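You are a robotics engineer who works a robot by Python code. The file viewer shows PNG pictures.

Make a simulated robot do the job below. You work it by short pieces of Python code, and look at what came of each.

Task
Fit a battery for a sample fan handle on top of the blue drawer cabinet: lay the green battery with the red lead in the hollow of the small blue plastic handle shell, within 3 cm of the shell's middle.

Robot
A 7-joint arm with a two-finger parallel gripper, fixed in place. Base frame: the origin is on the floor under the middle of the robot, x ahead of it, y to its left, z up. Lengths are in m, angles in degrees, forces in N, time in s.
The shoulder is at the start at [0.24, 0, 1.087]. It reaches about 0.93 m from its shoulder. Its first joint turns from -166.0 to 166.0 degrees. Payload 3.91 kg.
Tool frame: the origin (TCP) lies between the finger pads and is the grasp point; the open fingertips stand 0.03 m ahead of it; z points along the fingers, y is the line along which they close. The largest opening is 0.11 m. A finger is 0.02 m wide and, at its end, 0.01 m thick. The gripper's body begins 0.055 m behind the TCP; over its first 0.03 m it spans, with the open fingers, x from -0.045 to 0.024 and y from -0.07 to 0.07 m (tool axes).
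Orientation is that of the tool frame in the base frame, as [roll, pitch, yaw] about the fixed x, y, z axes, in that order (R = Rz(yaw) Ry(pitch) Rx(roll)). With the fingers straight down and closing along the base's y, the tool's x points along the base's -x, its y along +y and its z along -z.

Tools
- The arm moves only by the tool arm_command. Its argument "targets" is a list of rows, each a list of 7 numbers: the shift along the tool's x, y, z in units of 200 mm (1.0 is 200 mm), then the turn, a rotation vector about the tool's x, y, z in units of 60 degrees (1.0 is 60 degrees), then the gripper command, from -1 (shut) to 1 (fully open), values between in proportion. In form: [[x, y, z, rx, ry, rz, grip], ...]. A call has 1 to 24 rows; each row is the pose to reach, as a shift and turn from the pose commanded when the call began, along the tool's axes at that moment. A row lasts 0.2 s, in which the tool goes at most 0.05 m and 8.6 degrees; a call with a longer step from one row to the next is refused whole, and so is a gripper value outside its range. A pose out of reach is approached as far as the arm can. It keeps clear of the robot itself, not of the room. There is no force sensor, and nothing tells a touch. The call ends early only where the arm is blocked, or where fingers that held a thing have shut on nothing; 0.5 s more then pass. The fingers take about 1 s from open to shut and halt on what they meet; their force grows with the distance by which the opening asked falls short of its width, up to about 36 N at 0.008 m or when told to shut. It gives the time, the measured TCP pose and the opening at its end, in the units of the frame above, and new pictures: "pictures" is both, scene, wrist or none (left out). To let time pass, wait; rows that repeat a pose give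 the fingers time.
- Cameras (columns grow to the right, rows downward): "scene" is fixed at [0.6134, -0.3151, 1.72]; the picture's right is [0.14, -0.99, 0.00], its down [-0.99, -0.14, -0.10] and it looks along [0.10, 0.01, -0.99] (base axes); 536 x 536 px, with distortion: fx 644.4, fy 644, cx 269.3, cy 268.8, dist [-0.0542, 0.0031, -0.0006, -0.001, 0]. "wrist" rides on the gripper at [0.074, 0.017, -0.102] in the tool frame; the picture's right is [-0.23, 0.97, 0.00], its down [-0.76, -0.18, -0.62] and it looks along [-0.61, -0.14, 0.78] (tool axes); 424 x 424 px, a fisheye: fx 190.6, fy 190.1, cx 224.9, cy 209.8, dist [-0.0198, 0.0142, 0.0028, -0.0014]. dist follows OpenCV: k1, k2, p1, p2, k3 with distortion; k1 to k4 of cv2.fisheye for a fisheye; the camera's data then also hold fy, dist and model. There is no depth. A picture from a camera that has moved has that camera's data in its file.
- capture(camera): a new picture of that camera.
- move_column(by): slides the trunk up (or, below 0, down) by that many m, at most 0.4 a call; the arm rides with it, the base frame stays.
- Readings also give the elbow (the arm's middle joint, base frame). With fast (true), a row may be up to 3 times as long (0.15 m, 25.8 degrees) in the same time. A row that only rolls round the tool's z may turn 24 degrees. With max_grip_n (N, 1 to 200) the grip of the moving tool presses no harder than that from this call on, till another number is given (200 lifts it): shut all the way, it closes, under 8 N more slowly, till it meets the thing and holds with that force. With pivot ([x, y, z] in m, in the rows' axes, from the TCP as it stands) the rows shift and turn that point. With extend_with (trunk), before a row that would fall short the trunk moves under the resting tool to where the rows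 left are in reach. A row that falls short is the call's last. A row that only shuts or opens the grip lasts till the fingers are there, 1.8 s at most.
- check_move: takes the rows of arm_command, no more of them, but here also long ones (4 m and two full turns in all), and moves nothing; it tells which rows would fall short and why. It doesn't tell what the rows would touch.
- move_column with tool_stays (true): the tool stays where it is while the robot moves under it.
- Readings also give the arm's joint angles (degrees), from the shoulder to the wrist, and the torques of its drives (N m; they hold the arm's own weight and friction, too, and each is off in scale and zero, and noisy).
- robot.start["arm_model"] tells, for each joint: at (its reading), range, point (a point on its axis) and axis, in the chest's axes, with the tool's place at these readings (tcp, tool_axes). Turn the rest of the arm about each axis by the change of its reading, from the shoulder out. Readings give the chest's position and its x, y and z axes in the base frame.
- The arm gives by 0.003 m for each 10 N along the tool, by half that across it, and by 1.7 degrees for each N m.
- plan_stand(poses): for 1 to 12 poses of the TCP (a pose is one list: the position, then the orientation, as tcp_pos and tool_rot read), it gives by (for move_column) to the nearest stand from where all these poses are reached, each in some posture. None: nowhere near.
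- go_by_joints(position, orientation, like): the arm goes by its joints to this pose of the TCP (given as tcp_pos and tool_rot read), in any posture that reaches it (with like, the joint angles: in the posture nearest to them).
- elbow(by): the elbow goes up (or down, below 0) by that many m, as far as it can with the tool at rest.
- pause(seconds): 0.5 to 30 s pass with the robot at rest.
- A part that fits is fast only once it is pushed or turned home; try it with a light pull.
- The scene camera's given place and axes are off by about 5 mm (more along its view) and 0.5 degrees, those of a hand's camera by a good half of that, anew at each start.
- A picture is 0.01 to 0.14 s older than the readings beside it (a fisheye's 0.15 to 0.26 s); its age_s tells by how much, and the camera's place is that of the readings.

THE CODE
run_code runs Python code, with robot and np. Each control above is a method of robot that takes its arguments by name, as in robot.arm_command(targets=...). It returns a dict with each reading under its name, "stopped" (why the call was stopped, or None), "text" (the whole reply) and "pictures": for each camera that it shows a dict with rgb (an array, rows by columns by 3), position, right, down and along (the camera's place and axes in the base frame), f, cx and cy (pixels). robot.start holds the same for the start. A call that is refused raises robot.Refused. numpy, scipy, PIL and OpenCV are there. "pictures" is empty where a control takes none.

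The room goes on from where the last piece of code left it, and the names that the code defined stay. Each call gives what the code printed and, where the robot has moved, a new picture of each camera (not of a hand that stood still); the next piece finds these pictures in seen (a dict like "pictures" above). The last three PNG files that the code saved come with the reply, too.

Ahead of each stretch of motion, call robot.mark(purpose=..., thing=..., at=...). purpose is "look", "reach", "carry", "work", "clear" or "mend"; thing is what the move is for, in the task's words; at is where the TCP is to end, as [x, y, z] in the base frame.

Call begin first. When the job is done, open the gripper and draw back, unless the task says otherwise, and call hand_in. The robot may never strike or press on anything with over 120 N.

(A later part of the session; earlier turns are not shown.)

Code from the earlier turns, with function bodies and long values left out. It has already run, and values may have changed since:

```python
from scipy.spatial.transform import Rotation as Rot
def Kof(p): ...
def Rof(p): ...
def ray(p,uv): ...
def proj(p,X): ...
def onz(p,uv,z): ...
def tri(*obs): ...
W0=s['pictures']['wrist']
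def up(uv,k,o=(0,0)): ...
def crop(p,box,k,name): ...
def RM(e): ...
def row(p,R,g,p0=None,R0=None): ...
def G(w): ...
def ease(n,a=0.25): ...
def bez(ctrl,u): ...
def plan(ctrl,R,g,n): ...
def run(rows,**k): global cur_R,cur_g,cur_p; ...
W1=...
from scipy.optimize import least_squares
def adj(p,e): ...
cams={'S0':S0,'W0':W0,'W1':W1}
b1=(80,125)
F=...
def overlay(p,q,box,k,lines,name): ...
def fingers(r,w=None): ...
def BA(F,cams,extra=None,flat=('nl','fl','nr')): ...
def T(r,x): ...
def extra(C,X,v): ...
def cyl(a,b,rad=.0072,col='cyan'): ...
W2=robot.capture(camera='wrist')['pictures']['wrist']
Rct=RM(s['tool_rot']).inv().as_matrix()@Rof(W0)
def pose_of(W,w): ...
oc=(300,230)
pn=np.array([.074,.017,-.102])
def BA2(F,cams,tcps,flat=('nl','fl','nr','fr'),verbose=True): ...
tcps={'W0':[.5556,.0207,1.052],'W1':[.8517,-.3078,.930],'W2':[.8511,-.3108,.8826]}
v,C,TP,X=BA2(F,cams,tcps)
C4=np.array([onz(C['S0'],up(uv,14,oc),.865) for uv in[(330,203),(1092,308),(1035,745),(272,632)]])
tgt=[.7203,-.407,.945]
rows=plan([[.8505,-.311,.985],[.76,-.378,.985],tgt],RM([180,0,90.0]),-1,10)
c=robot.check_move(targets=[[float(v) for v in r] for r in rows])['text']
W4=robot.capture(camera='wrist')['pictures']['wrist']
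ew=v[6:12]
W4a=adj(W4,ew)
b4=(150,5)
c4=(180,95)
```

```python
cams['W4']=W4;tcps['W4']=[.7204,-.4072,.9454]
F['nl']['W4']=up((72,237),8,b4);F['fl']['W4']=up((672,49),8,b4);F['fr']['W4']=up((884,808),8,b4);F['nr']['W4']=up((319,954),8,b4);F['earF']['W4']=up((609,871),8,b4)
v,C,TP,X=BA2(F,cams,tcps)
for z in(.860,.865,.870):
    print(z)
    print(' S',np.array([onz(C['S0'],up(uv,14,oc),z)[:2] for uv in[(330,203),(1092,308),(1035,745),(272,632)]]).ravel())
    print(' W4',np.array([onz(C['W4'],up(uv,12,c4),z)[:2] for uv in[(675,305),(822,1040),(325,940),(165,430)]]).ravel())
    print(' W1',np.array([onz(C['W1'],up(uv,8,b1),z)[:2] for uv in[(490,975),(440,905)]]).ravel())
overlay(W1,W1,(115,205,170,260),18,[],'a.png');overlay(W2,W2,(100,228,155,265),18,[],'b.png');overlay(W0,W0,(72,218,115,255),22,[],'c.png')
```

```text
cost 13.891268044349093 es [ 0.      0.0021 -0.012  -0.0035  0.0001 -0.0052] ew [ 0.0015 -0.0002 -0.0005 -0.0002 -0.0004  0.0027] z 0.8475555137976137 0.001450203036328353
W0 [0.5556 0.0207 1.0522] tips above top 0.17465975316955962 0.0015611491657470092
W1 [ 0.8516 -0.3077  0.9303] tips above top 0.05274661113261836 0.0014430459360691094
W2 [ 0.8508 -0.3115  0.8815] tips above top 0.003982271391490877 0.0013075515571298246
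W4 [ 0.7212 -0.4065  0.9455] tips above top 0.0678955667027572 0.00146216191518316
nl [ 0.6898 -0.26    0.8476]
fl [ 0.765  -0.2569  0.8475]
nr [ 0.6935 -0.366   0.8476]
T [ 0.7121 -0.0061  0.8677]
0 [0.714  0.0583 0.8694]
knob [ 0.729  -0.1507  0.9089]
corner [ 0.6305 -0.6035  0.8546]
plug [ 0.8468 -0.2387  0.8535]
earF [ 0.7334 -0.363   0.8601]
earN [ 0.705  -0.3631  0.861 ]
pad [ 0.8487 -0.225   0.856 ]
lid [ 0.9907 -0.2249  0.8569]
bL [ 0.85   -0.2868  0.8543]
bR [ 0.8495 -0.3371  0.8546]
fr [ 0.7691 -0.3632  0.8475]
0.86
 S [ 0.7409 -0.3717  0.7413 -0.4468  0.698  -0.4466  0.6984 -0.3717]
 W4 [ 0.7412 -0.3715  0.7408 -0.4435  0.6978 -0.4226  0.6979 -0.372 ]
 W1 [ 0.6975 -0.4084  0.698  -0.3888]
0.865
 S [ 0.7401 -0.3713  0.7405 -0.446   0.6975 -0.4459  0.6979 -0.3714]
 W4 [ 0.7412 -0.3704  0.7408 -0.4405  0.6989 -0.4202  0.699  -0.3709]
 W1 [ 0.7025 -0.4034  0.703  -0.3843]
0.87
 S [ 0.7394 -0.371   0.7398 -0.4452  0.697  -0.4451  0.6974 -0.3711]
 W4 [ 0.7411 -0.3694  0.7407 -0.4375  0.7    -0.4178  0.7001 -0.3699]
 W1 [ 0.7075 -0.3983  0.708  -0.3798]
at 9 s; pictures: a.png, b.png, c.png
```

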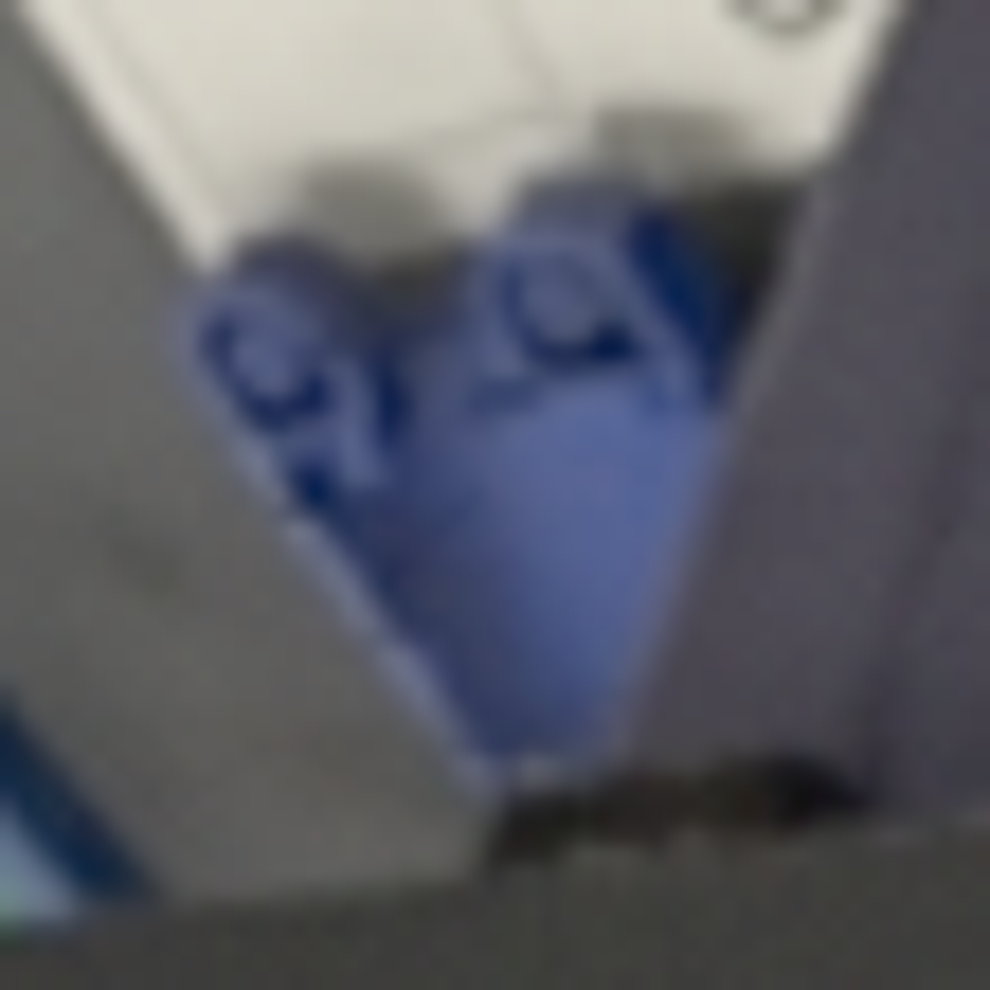

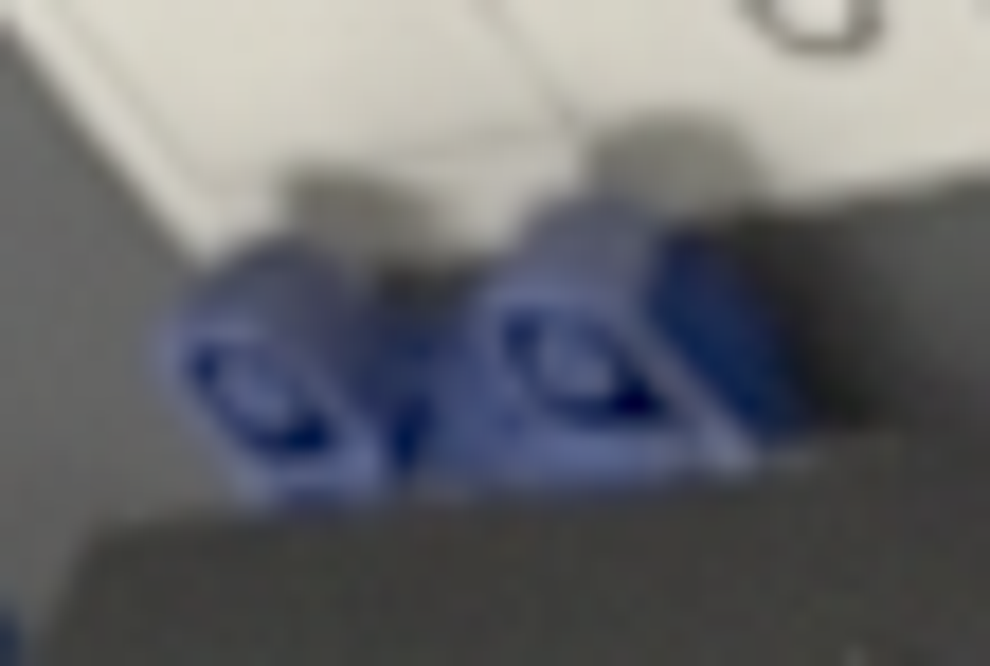

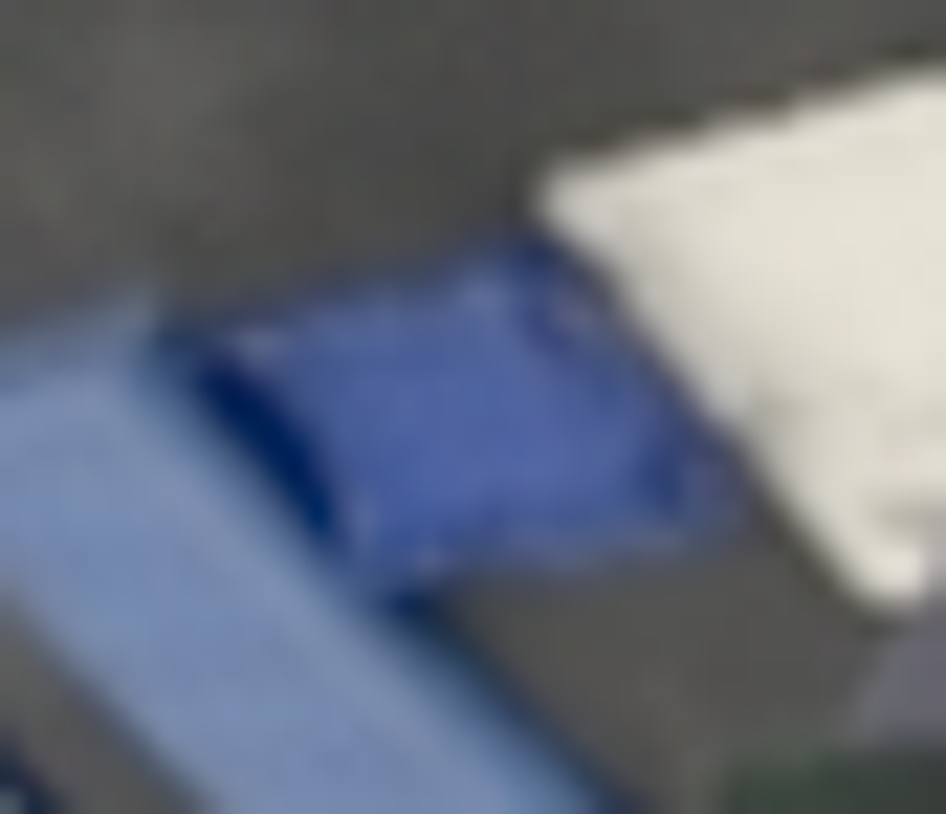

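```python
print([onz(C['S0'],up(uv,14,oc),.861) for uv in[(530,655),(805,692),(850,295)]])
tgt=[.7190,-.409,.8850]
robot.mark(purpose='carry',thing='green battery',at=tgt)
P=[[.7198,-.4078,.937],[.7192,-.4087,.922],[.719,-.409,.907],[.719,-.409,.896],[.719,-.409,.8895],[.719,-.409,.8862],tgt]
r5=run([row(p,RM([180,0,90]),-1) for p in P])
W5=robot.capture(camera='wrist')['pictures']['wrist'];print(pose_of(W5,0))
overlay(W5,W5,(160,75,290,235),8,[],'a.png')
```

```text
[array([ 0.6996, -0.3967,  0.861 ]), array([ 0.6999, -0.4237,  0.861 ]), array([ 0.739, -0.423,  0.861])]
clock: 10.9
tcp_pos: [0.7183, -0.4092, 0.8868]
tool_rot: [-179.8, 0.2, 90.1]
grip_width: 0.0128
joint angles: [75.5, 94.0, -95.0, 70.1, -84.7, 86.8, -95.8]
joint torques: [-0.52, 15.57, 7.63, -0.61, -0.05, 0.0, -0.16]
elbow: [0.3646, -0.3387, 1.109]
joints allow a turn about the tool's z of: [270.0, -70.0]
trunk travel left (down, up): [-0.602, 0.08]
chest position: [0.1396, -0.0001, 1.0877]
chest axes: [[1.0, 0.0, 0.0], [0.0, 1.0, 0.0001], [0.0, -0.0001, 1.0]]
{'tcp_pos': array([ 0.7186, -0.4103,  0.8845]), 'tool_rot': array([-179.8723,    0.2078,   90.1306]), 'grip_width': 0}
at 11 s; pictures: scene, wrist, a.png
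```

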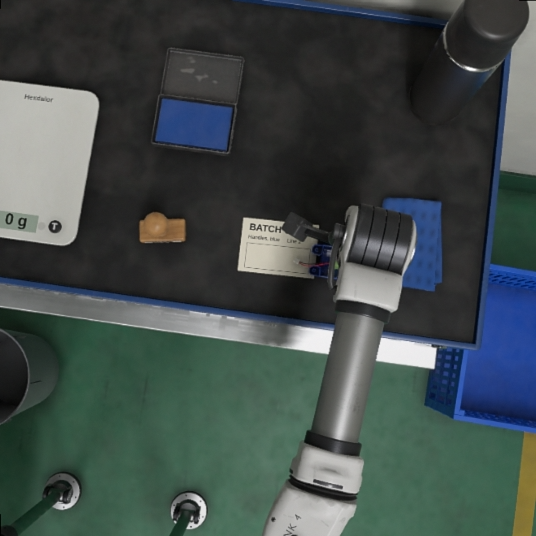

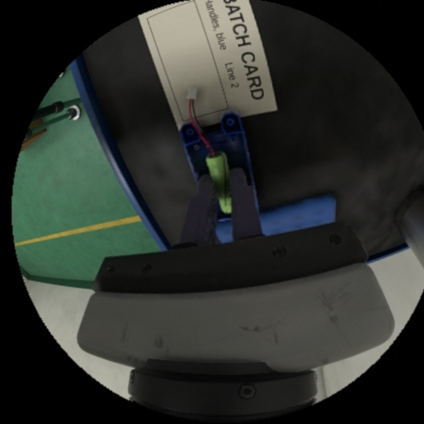

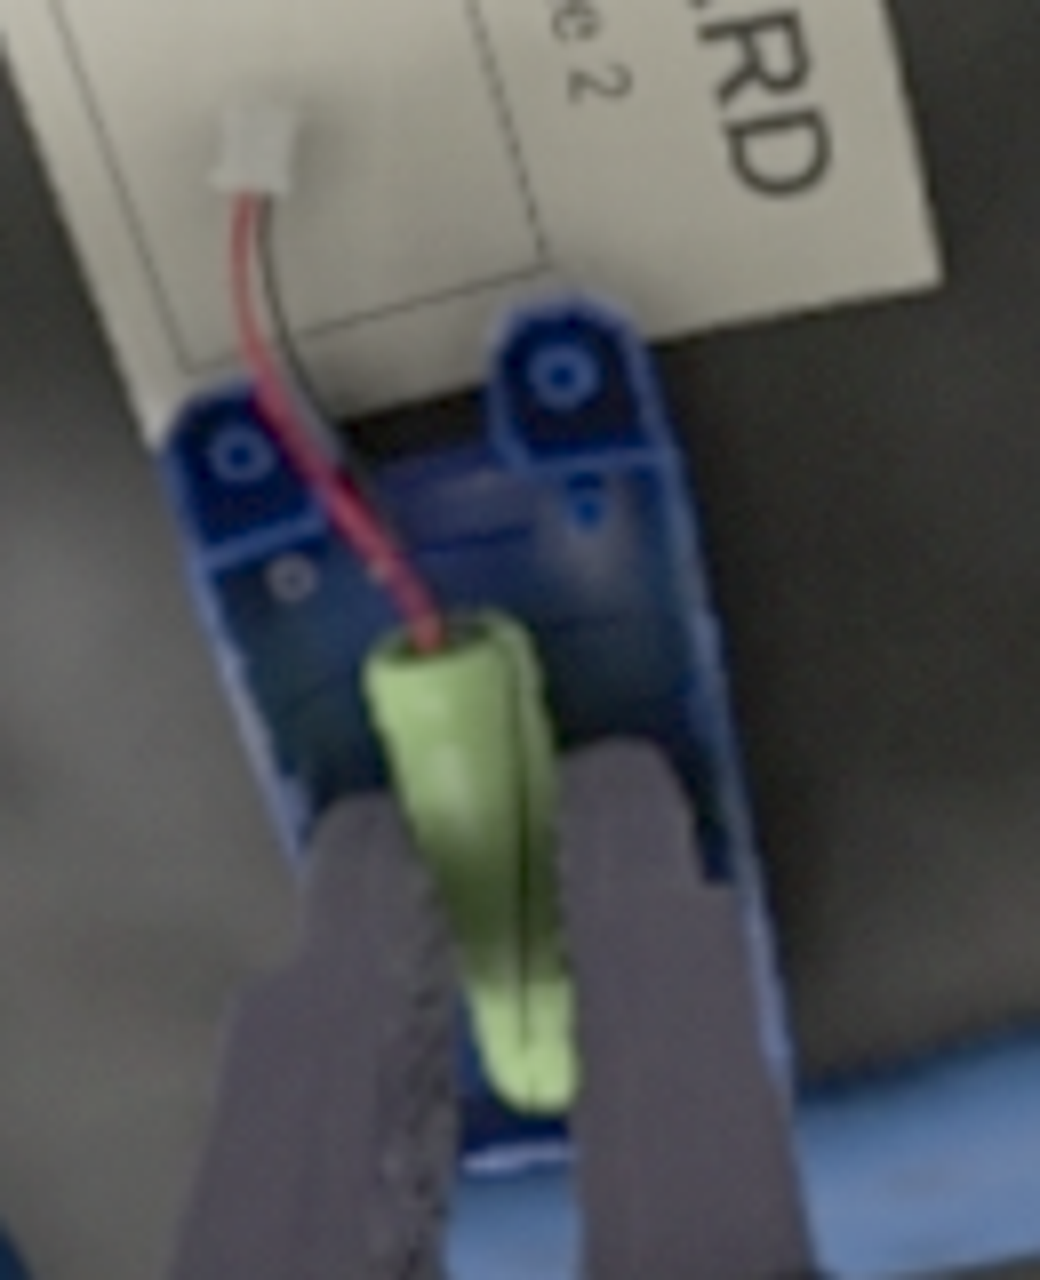

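```python
tgt=[.7197,-.409,.885]
robot.mark(purpose='clear',thing='green battery',at=tgt)
r6=run([row(tgt,RM([180,0,90]),G(.0175))]*3)
W6=robot.capture(camera='wrist')['pictures']['wrist']
overlay(W6,W6,(160,75,290,235),8,[],'a.png')
```

```text
clock: 11.9
tcp_pos: [0.7183, -0.4102, 0.8879]
tool_rot: [-179.9, 0.2, 90.2]
grip_width: 0.0163
joint angles: [75.4, 94.0, -94.9, 70.1, -84.7, 86.9, -95.8]
joint torques: [-0.2, 14.61, 6.91, -0.5, 0.01, 0.06, -0.07]
elbow: [0.3646, -0.3387, 1.109]
joints allow a turn about the tool's z of: [270.0, -70.0]
trunk travel left (down, up): [-0.602, 0.08]
chest position: [0.1395, 0.0001, 1.0877]
chest axes: [[1.0, 0.0, 0.0002], [0.0, 1.0, -0.0001], [-0.0002, 0.0001, 1.0]]
at 12 s; pictures: scene, wrist, a.png
```

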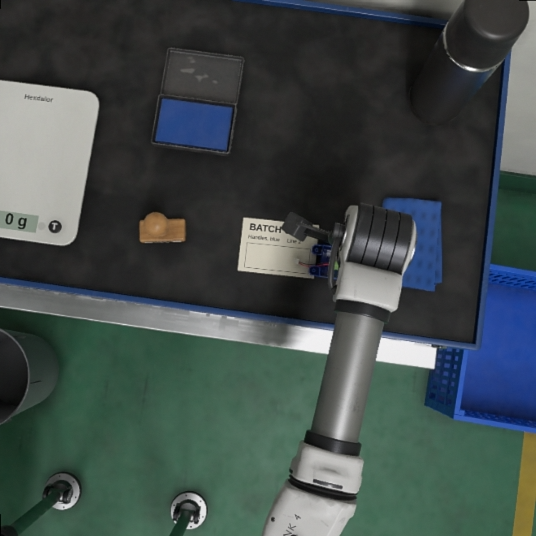

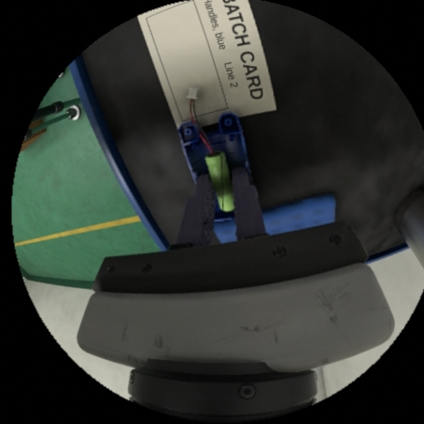

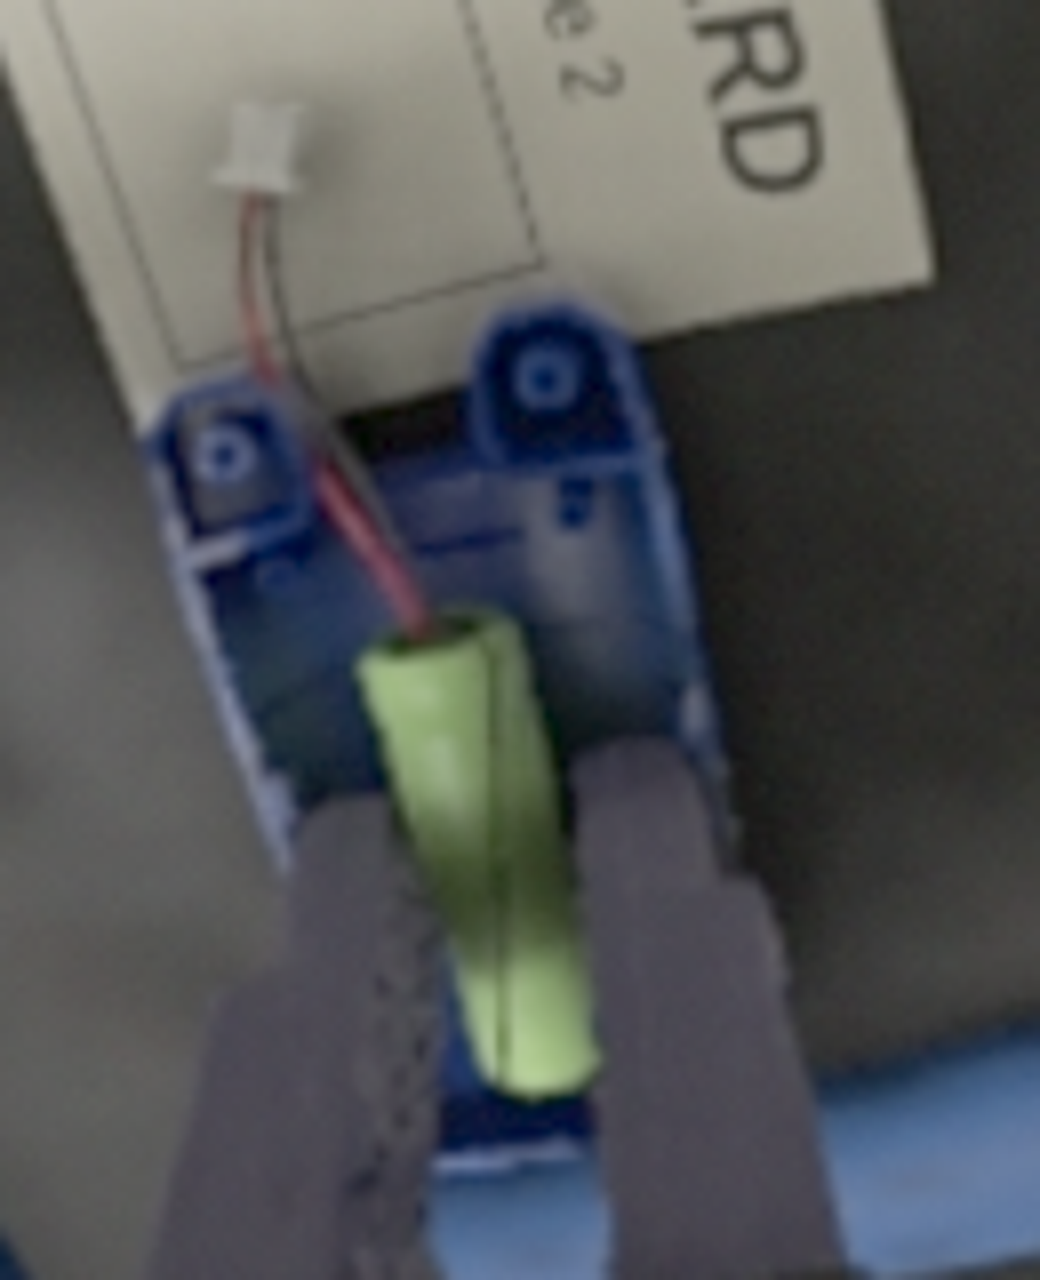

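```python
tgt=[.7197,-.409,.915]
robot.mark(purpose='clear',thing='green battery',at=tgt)
r7=run([row([.7197,-.409,z],RM([180,0,90]),G(.0175)) for z in(.888,.895,.906,.915)])
W7=robot.capture(camera='wrist')['pictures']['wrist']
overlay(W7,W7,(160,75,290,235),8,[],'a.png')
```

```text
clock: 13.1
tcp_pos: [0.7186, -0.4091, 0.9171]
tool_rot: [-179.8, 0.1, 90.2]
grip_width: 0.0163
joint angles: [75.4, 96.2, -93.5, 69.9, -83.2, 89.0, -96.0]
joint torques: [-0.13, 15.93, 8.11, -0.6, 0.0, 0.0, -0.1]
elbow: [0.3644, -0.3411, 1.1245]
joints allow a turn about the tool's z of: [270.0, -70.0]
trunk travel left (down, up): [-0.602, 0.08]
chest position: [0.1396, 0.0, 1.0877]
chest axes: [[1.0, 0.0, 0.0], [0.0, 1.0, 0.0], [0.0, 0.0, 1.0]]
at 13 s; pictures: scene, wrist, a.png
```

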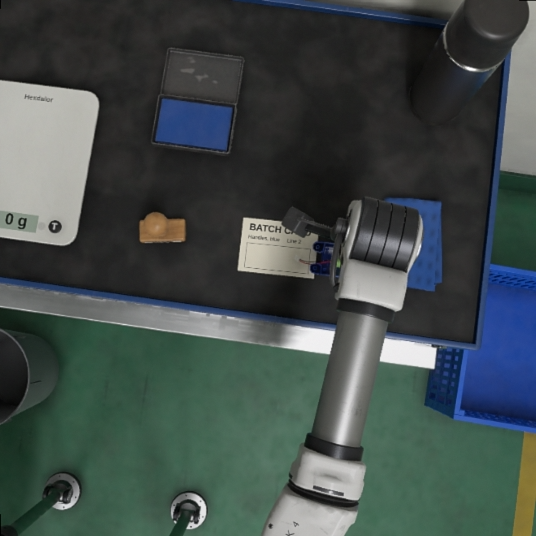

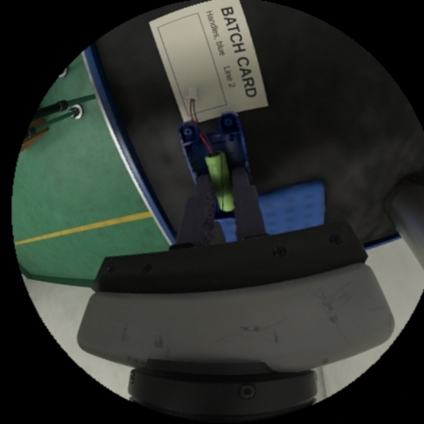

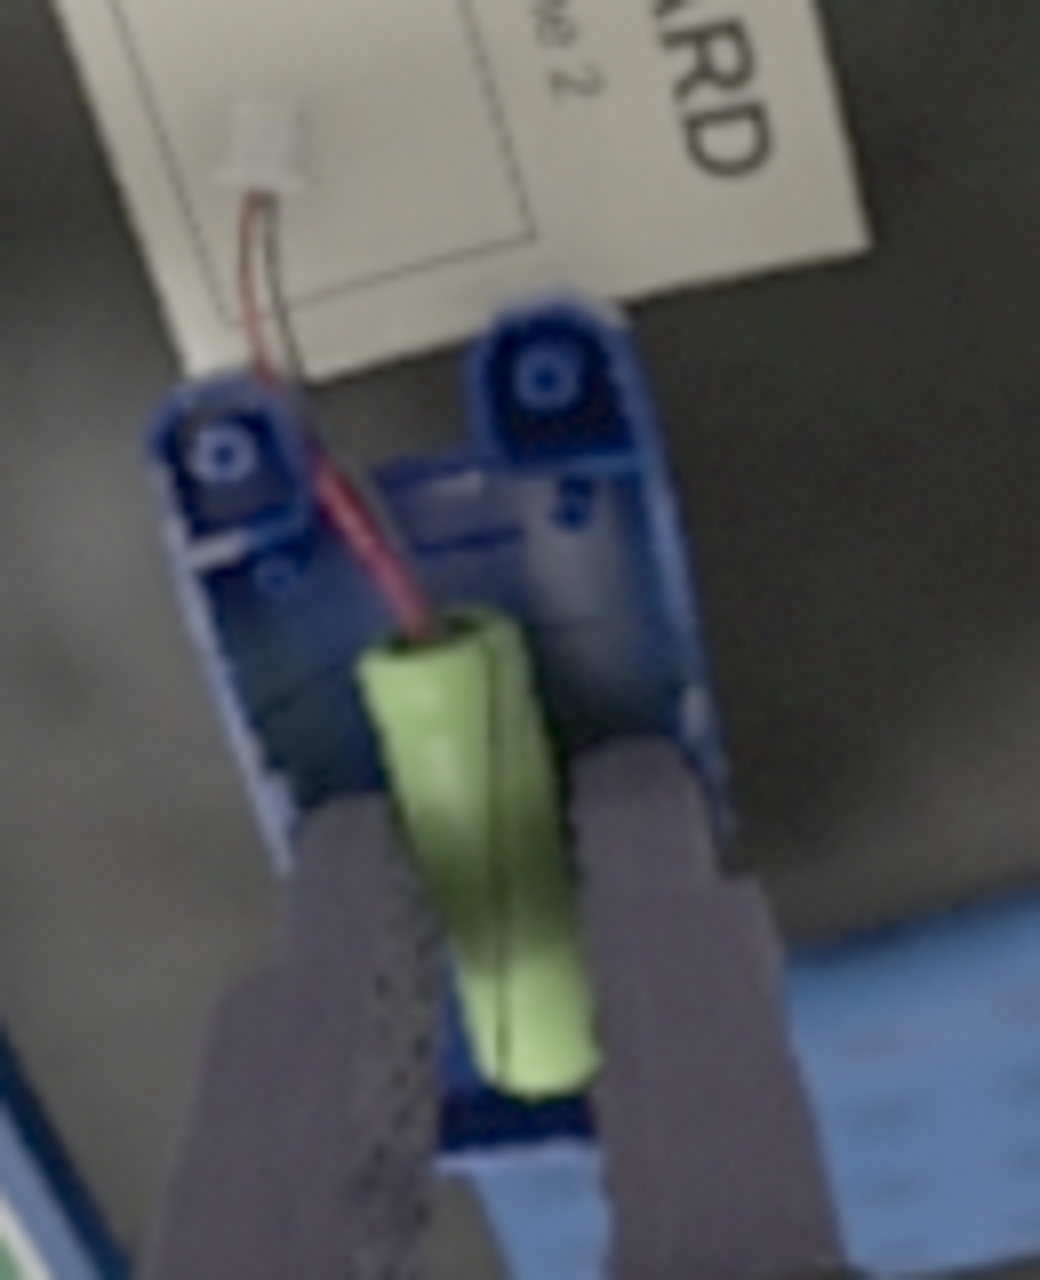

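```python
tgt=[.7197,-.409,.885]
robot.mark(purpose='mend',thing='blue handle shell',at=tgt)
rows=[row([.7197,-.409,z],RM([180,0,90]),G(.0175)) for z in(.909,.899,.891,.887,.885)]
r8=run(rows)
r8=run([[0,0,0,0,0,0,G(.015)]])
W8=robot.capture(camera='wrist')['pictures']['wrist']
overlay(W8,W8,(160,75,290,235),8,[],'a.png')
```

```text
clock: 14.5
tcp_pos: [0.7189, -0.4084, 0.887]
tool_rot: [-179.9, 0.2, 90.2]
grip_width: 0.0163
joint angles: [75.2, 94.1, -95.0, 69.9, -84.6, 86.8, -95.8]
joint torques: [-0.11, 14.57, 7.1, -0.41, -0.08, -0.06, -0.13]
elbow: [0.3648, -0.3376, 1.1076]
joints allow a turn about the tool's z of: [270.0, -70.0]
trunk travel left (down, up): [-0.602, 0.08]
chest position: [0.1395, 0.0001, 1.0877]
chest axes: [[1.0, 0.0, 0.0001], [0.0, 1.0, -0.0001], [-0.0001, 0.0001, 1.0]]
clock: 15.5
tcp_pos: [0.7188, -0.4094, 0.8858]
tool_rot: [-179.8, 0.2, 90.2]
grip_width: 0.0145
joint angles: [75.3, 94.0, -95.0, 70.0, -84.7, 86.8, -95.8]
joint torques: [-0.34, 15.7, 7.36, -0.25, -0.05, -0.02, -0.11]
elbow: [0.3657, -0.3376, 1.1083]
joints allow a turn about the tool's z of: [270.0, -70.0]
trunk travel left (down, up): [-0.602, 0.08]
chest position: [0.1395, 0.0, 1.0877]
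chest axes: [[1.0, 0.0, 0.0001], [0.0, 1.0, 0.0], [-0.0001, 0.0, 1.0]]
at 16 s; pictures: scene, wrist, a.png
```

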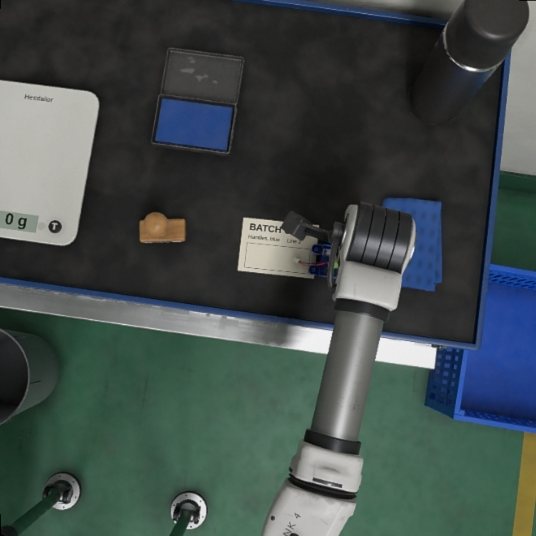

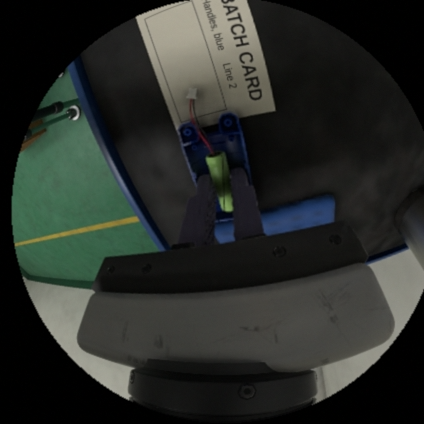

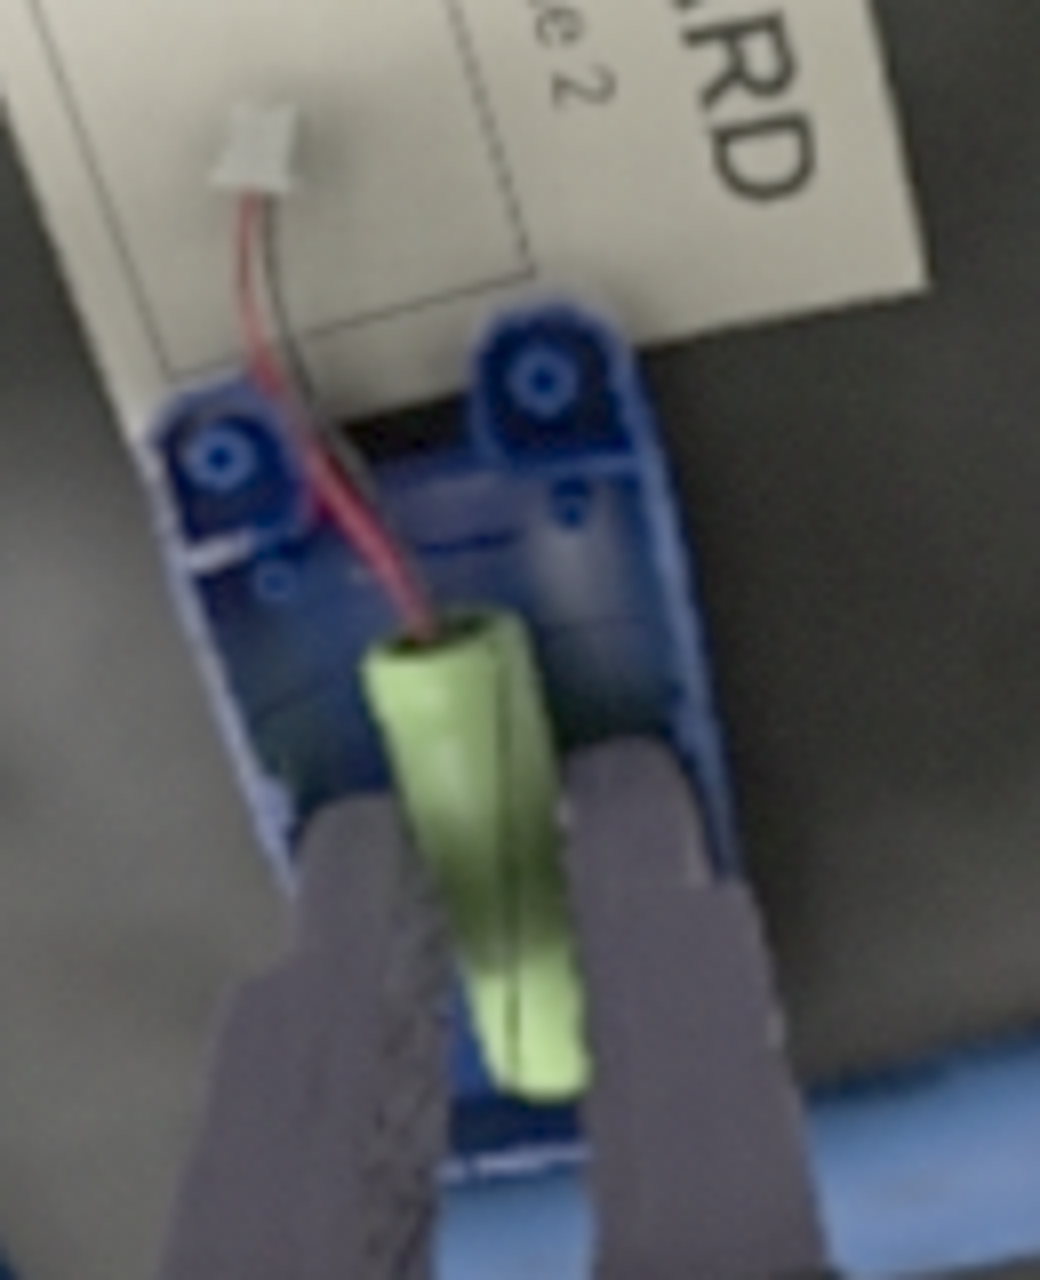

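```python
tgt=[.7197,-.409,.895]
robot.mark(purpose='clear',thing='green battery',at=tgt)
r9=run([row([.7197,-.409,z],RM([180,0,90]),G(.015)) for z in(.887,.8905,.895)])
W9=robot.capture(camera='wrist')['pictures']['wrist']
overlay(W9,W9,(160,75,290,235),8,[],'a.png')
```

```text
clock: 16.5
tcp_pos: [0.7181, -0.4088, 0.8954]
tool_rot: [-179.9, 0.2, 90.2]
grip_width: 0.0145
joint angles: [75.3, 94.8, -94.5, 70.0, -84.1, 87.5, -95.8]
joint torques: [-0.28, 16.4, 7.98, -0.8, 0.01, 0.07, -0.07]
elbow: [0.3634, -0.338, 1.1138]
joints allow a turn about the tool's z of: [270.0, -70.0]
trunk travel left (down, up): [-0.602, 0.08]
chest position: [0.1396, 0.0, 1.0877]
chest axes: [[1.0, 0.0, 0.0], [0.0, 1.0, 0.0], [0.0, 0.0, 1.0]]
at 17 s; pictures: scene, wrist, a.png
```

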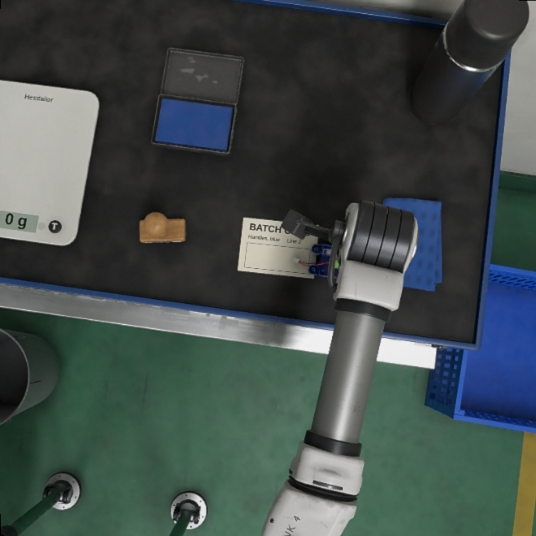

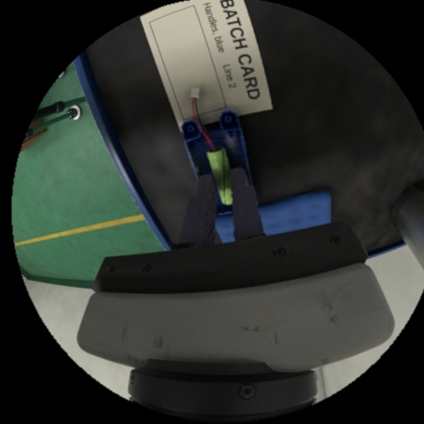

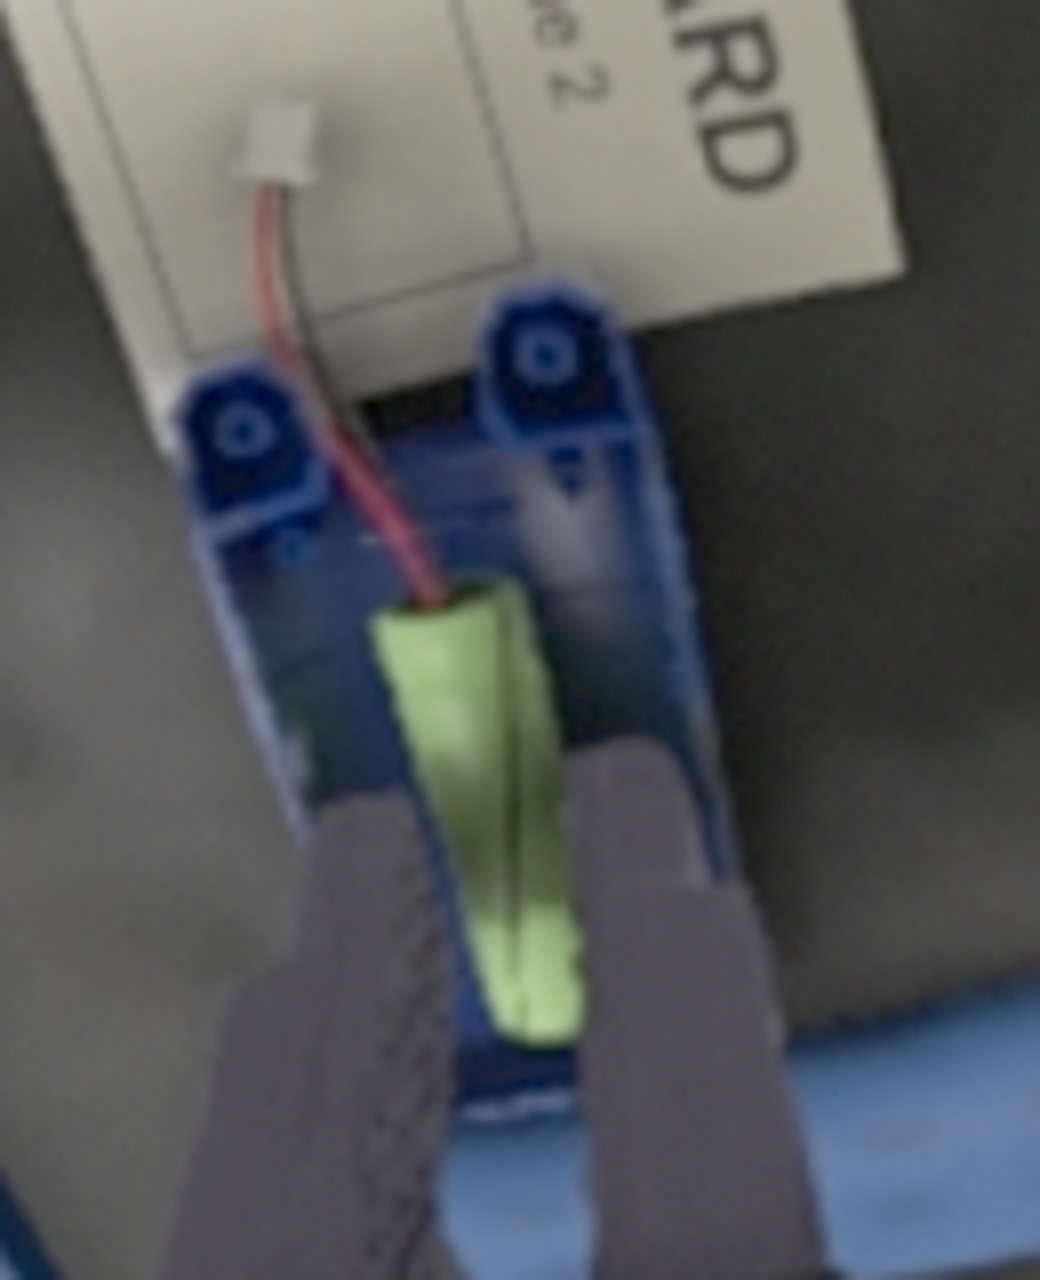

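```python
tgt=[.68,-.28,1.03]
rows=plan([[.7197,-.409,1.0],tgt],RM([180,0,90]),1,8)
rows[0][6]=G(.015)
c=robot.check_move(targets=[[float(v) for v in r] for r in rows])['text'];print(c)
if 'every row' in c:
    robot.mark(purpose='clear',thing='green battery',at=tgt)
    r10=run(rows)
    S2=robot.capture(camera='scene')['pictures']['scene']
    crop(S2,(285,230,390,295),12,'a.png')
    im=S2['rgb'].astype(int);m=(im[...,1]>150)&(im[...,1]-im[...,2]>50)&(im[...,1]-im[...,0]>20);m[:235]=0;m[295:]=0;m[:,:300]=0;m[:,390:]=0
    yy,xx=np.nonzero(m);print(len(xx),onz(C['S0'],(xx.mean(),yy.mean()),.857))
```

```text
every row is in reach
clock: 18.5
tcp_pos: [0.6786, -0.2797, 1.0322]
tool_rot: [179.9, 0.2, 90.1]
grip_width: 0.1093
joint angles: [81.6, 106.7, -83.4, 94.2, -73.0, 95.1, -75.7]
joint torques: [-0.36, 12.05, 8.24, -2.37, 0.01, 0.04, -0.16]
elbow: [0.3257, -0.334, 1.1936]
joints allow a turn about the tool's z of: [80.0, -90.0]
trunk travel left (down, up): [-0.602, 0.08]
chest position: [0.1396, 0.0, 1.0877]
chest axes: [[1.0, 0.0, 0.0], [0.0, 1.0, 0.0], [0.0, 0.0, 1.0]]
277 [ 0.7175 -0.4105  0.857 ]
at 19 s; pictures: scene, wrist, a.png
```

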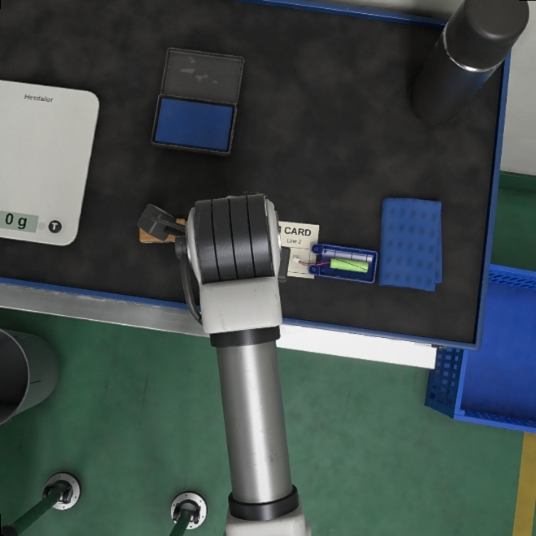

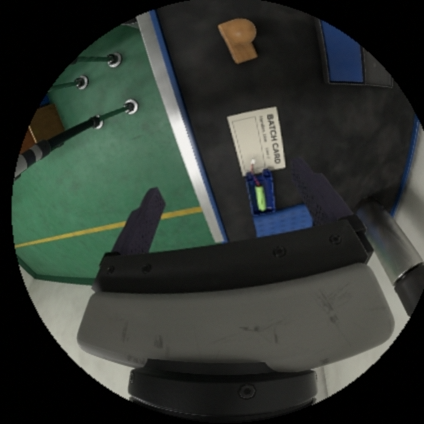

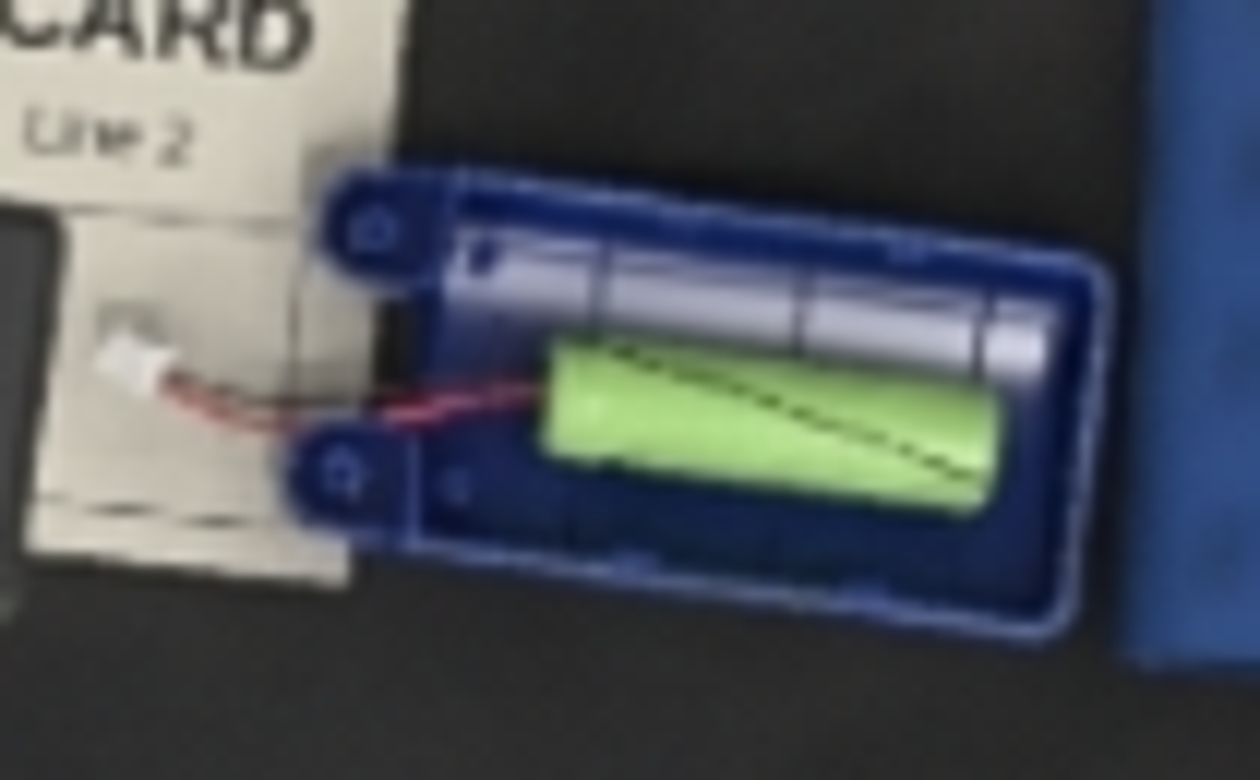

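Request:
hand_in()

```text
Handed in.
```

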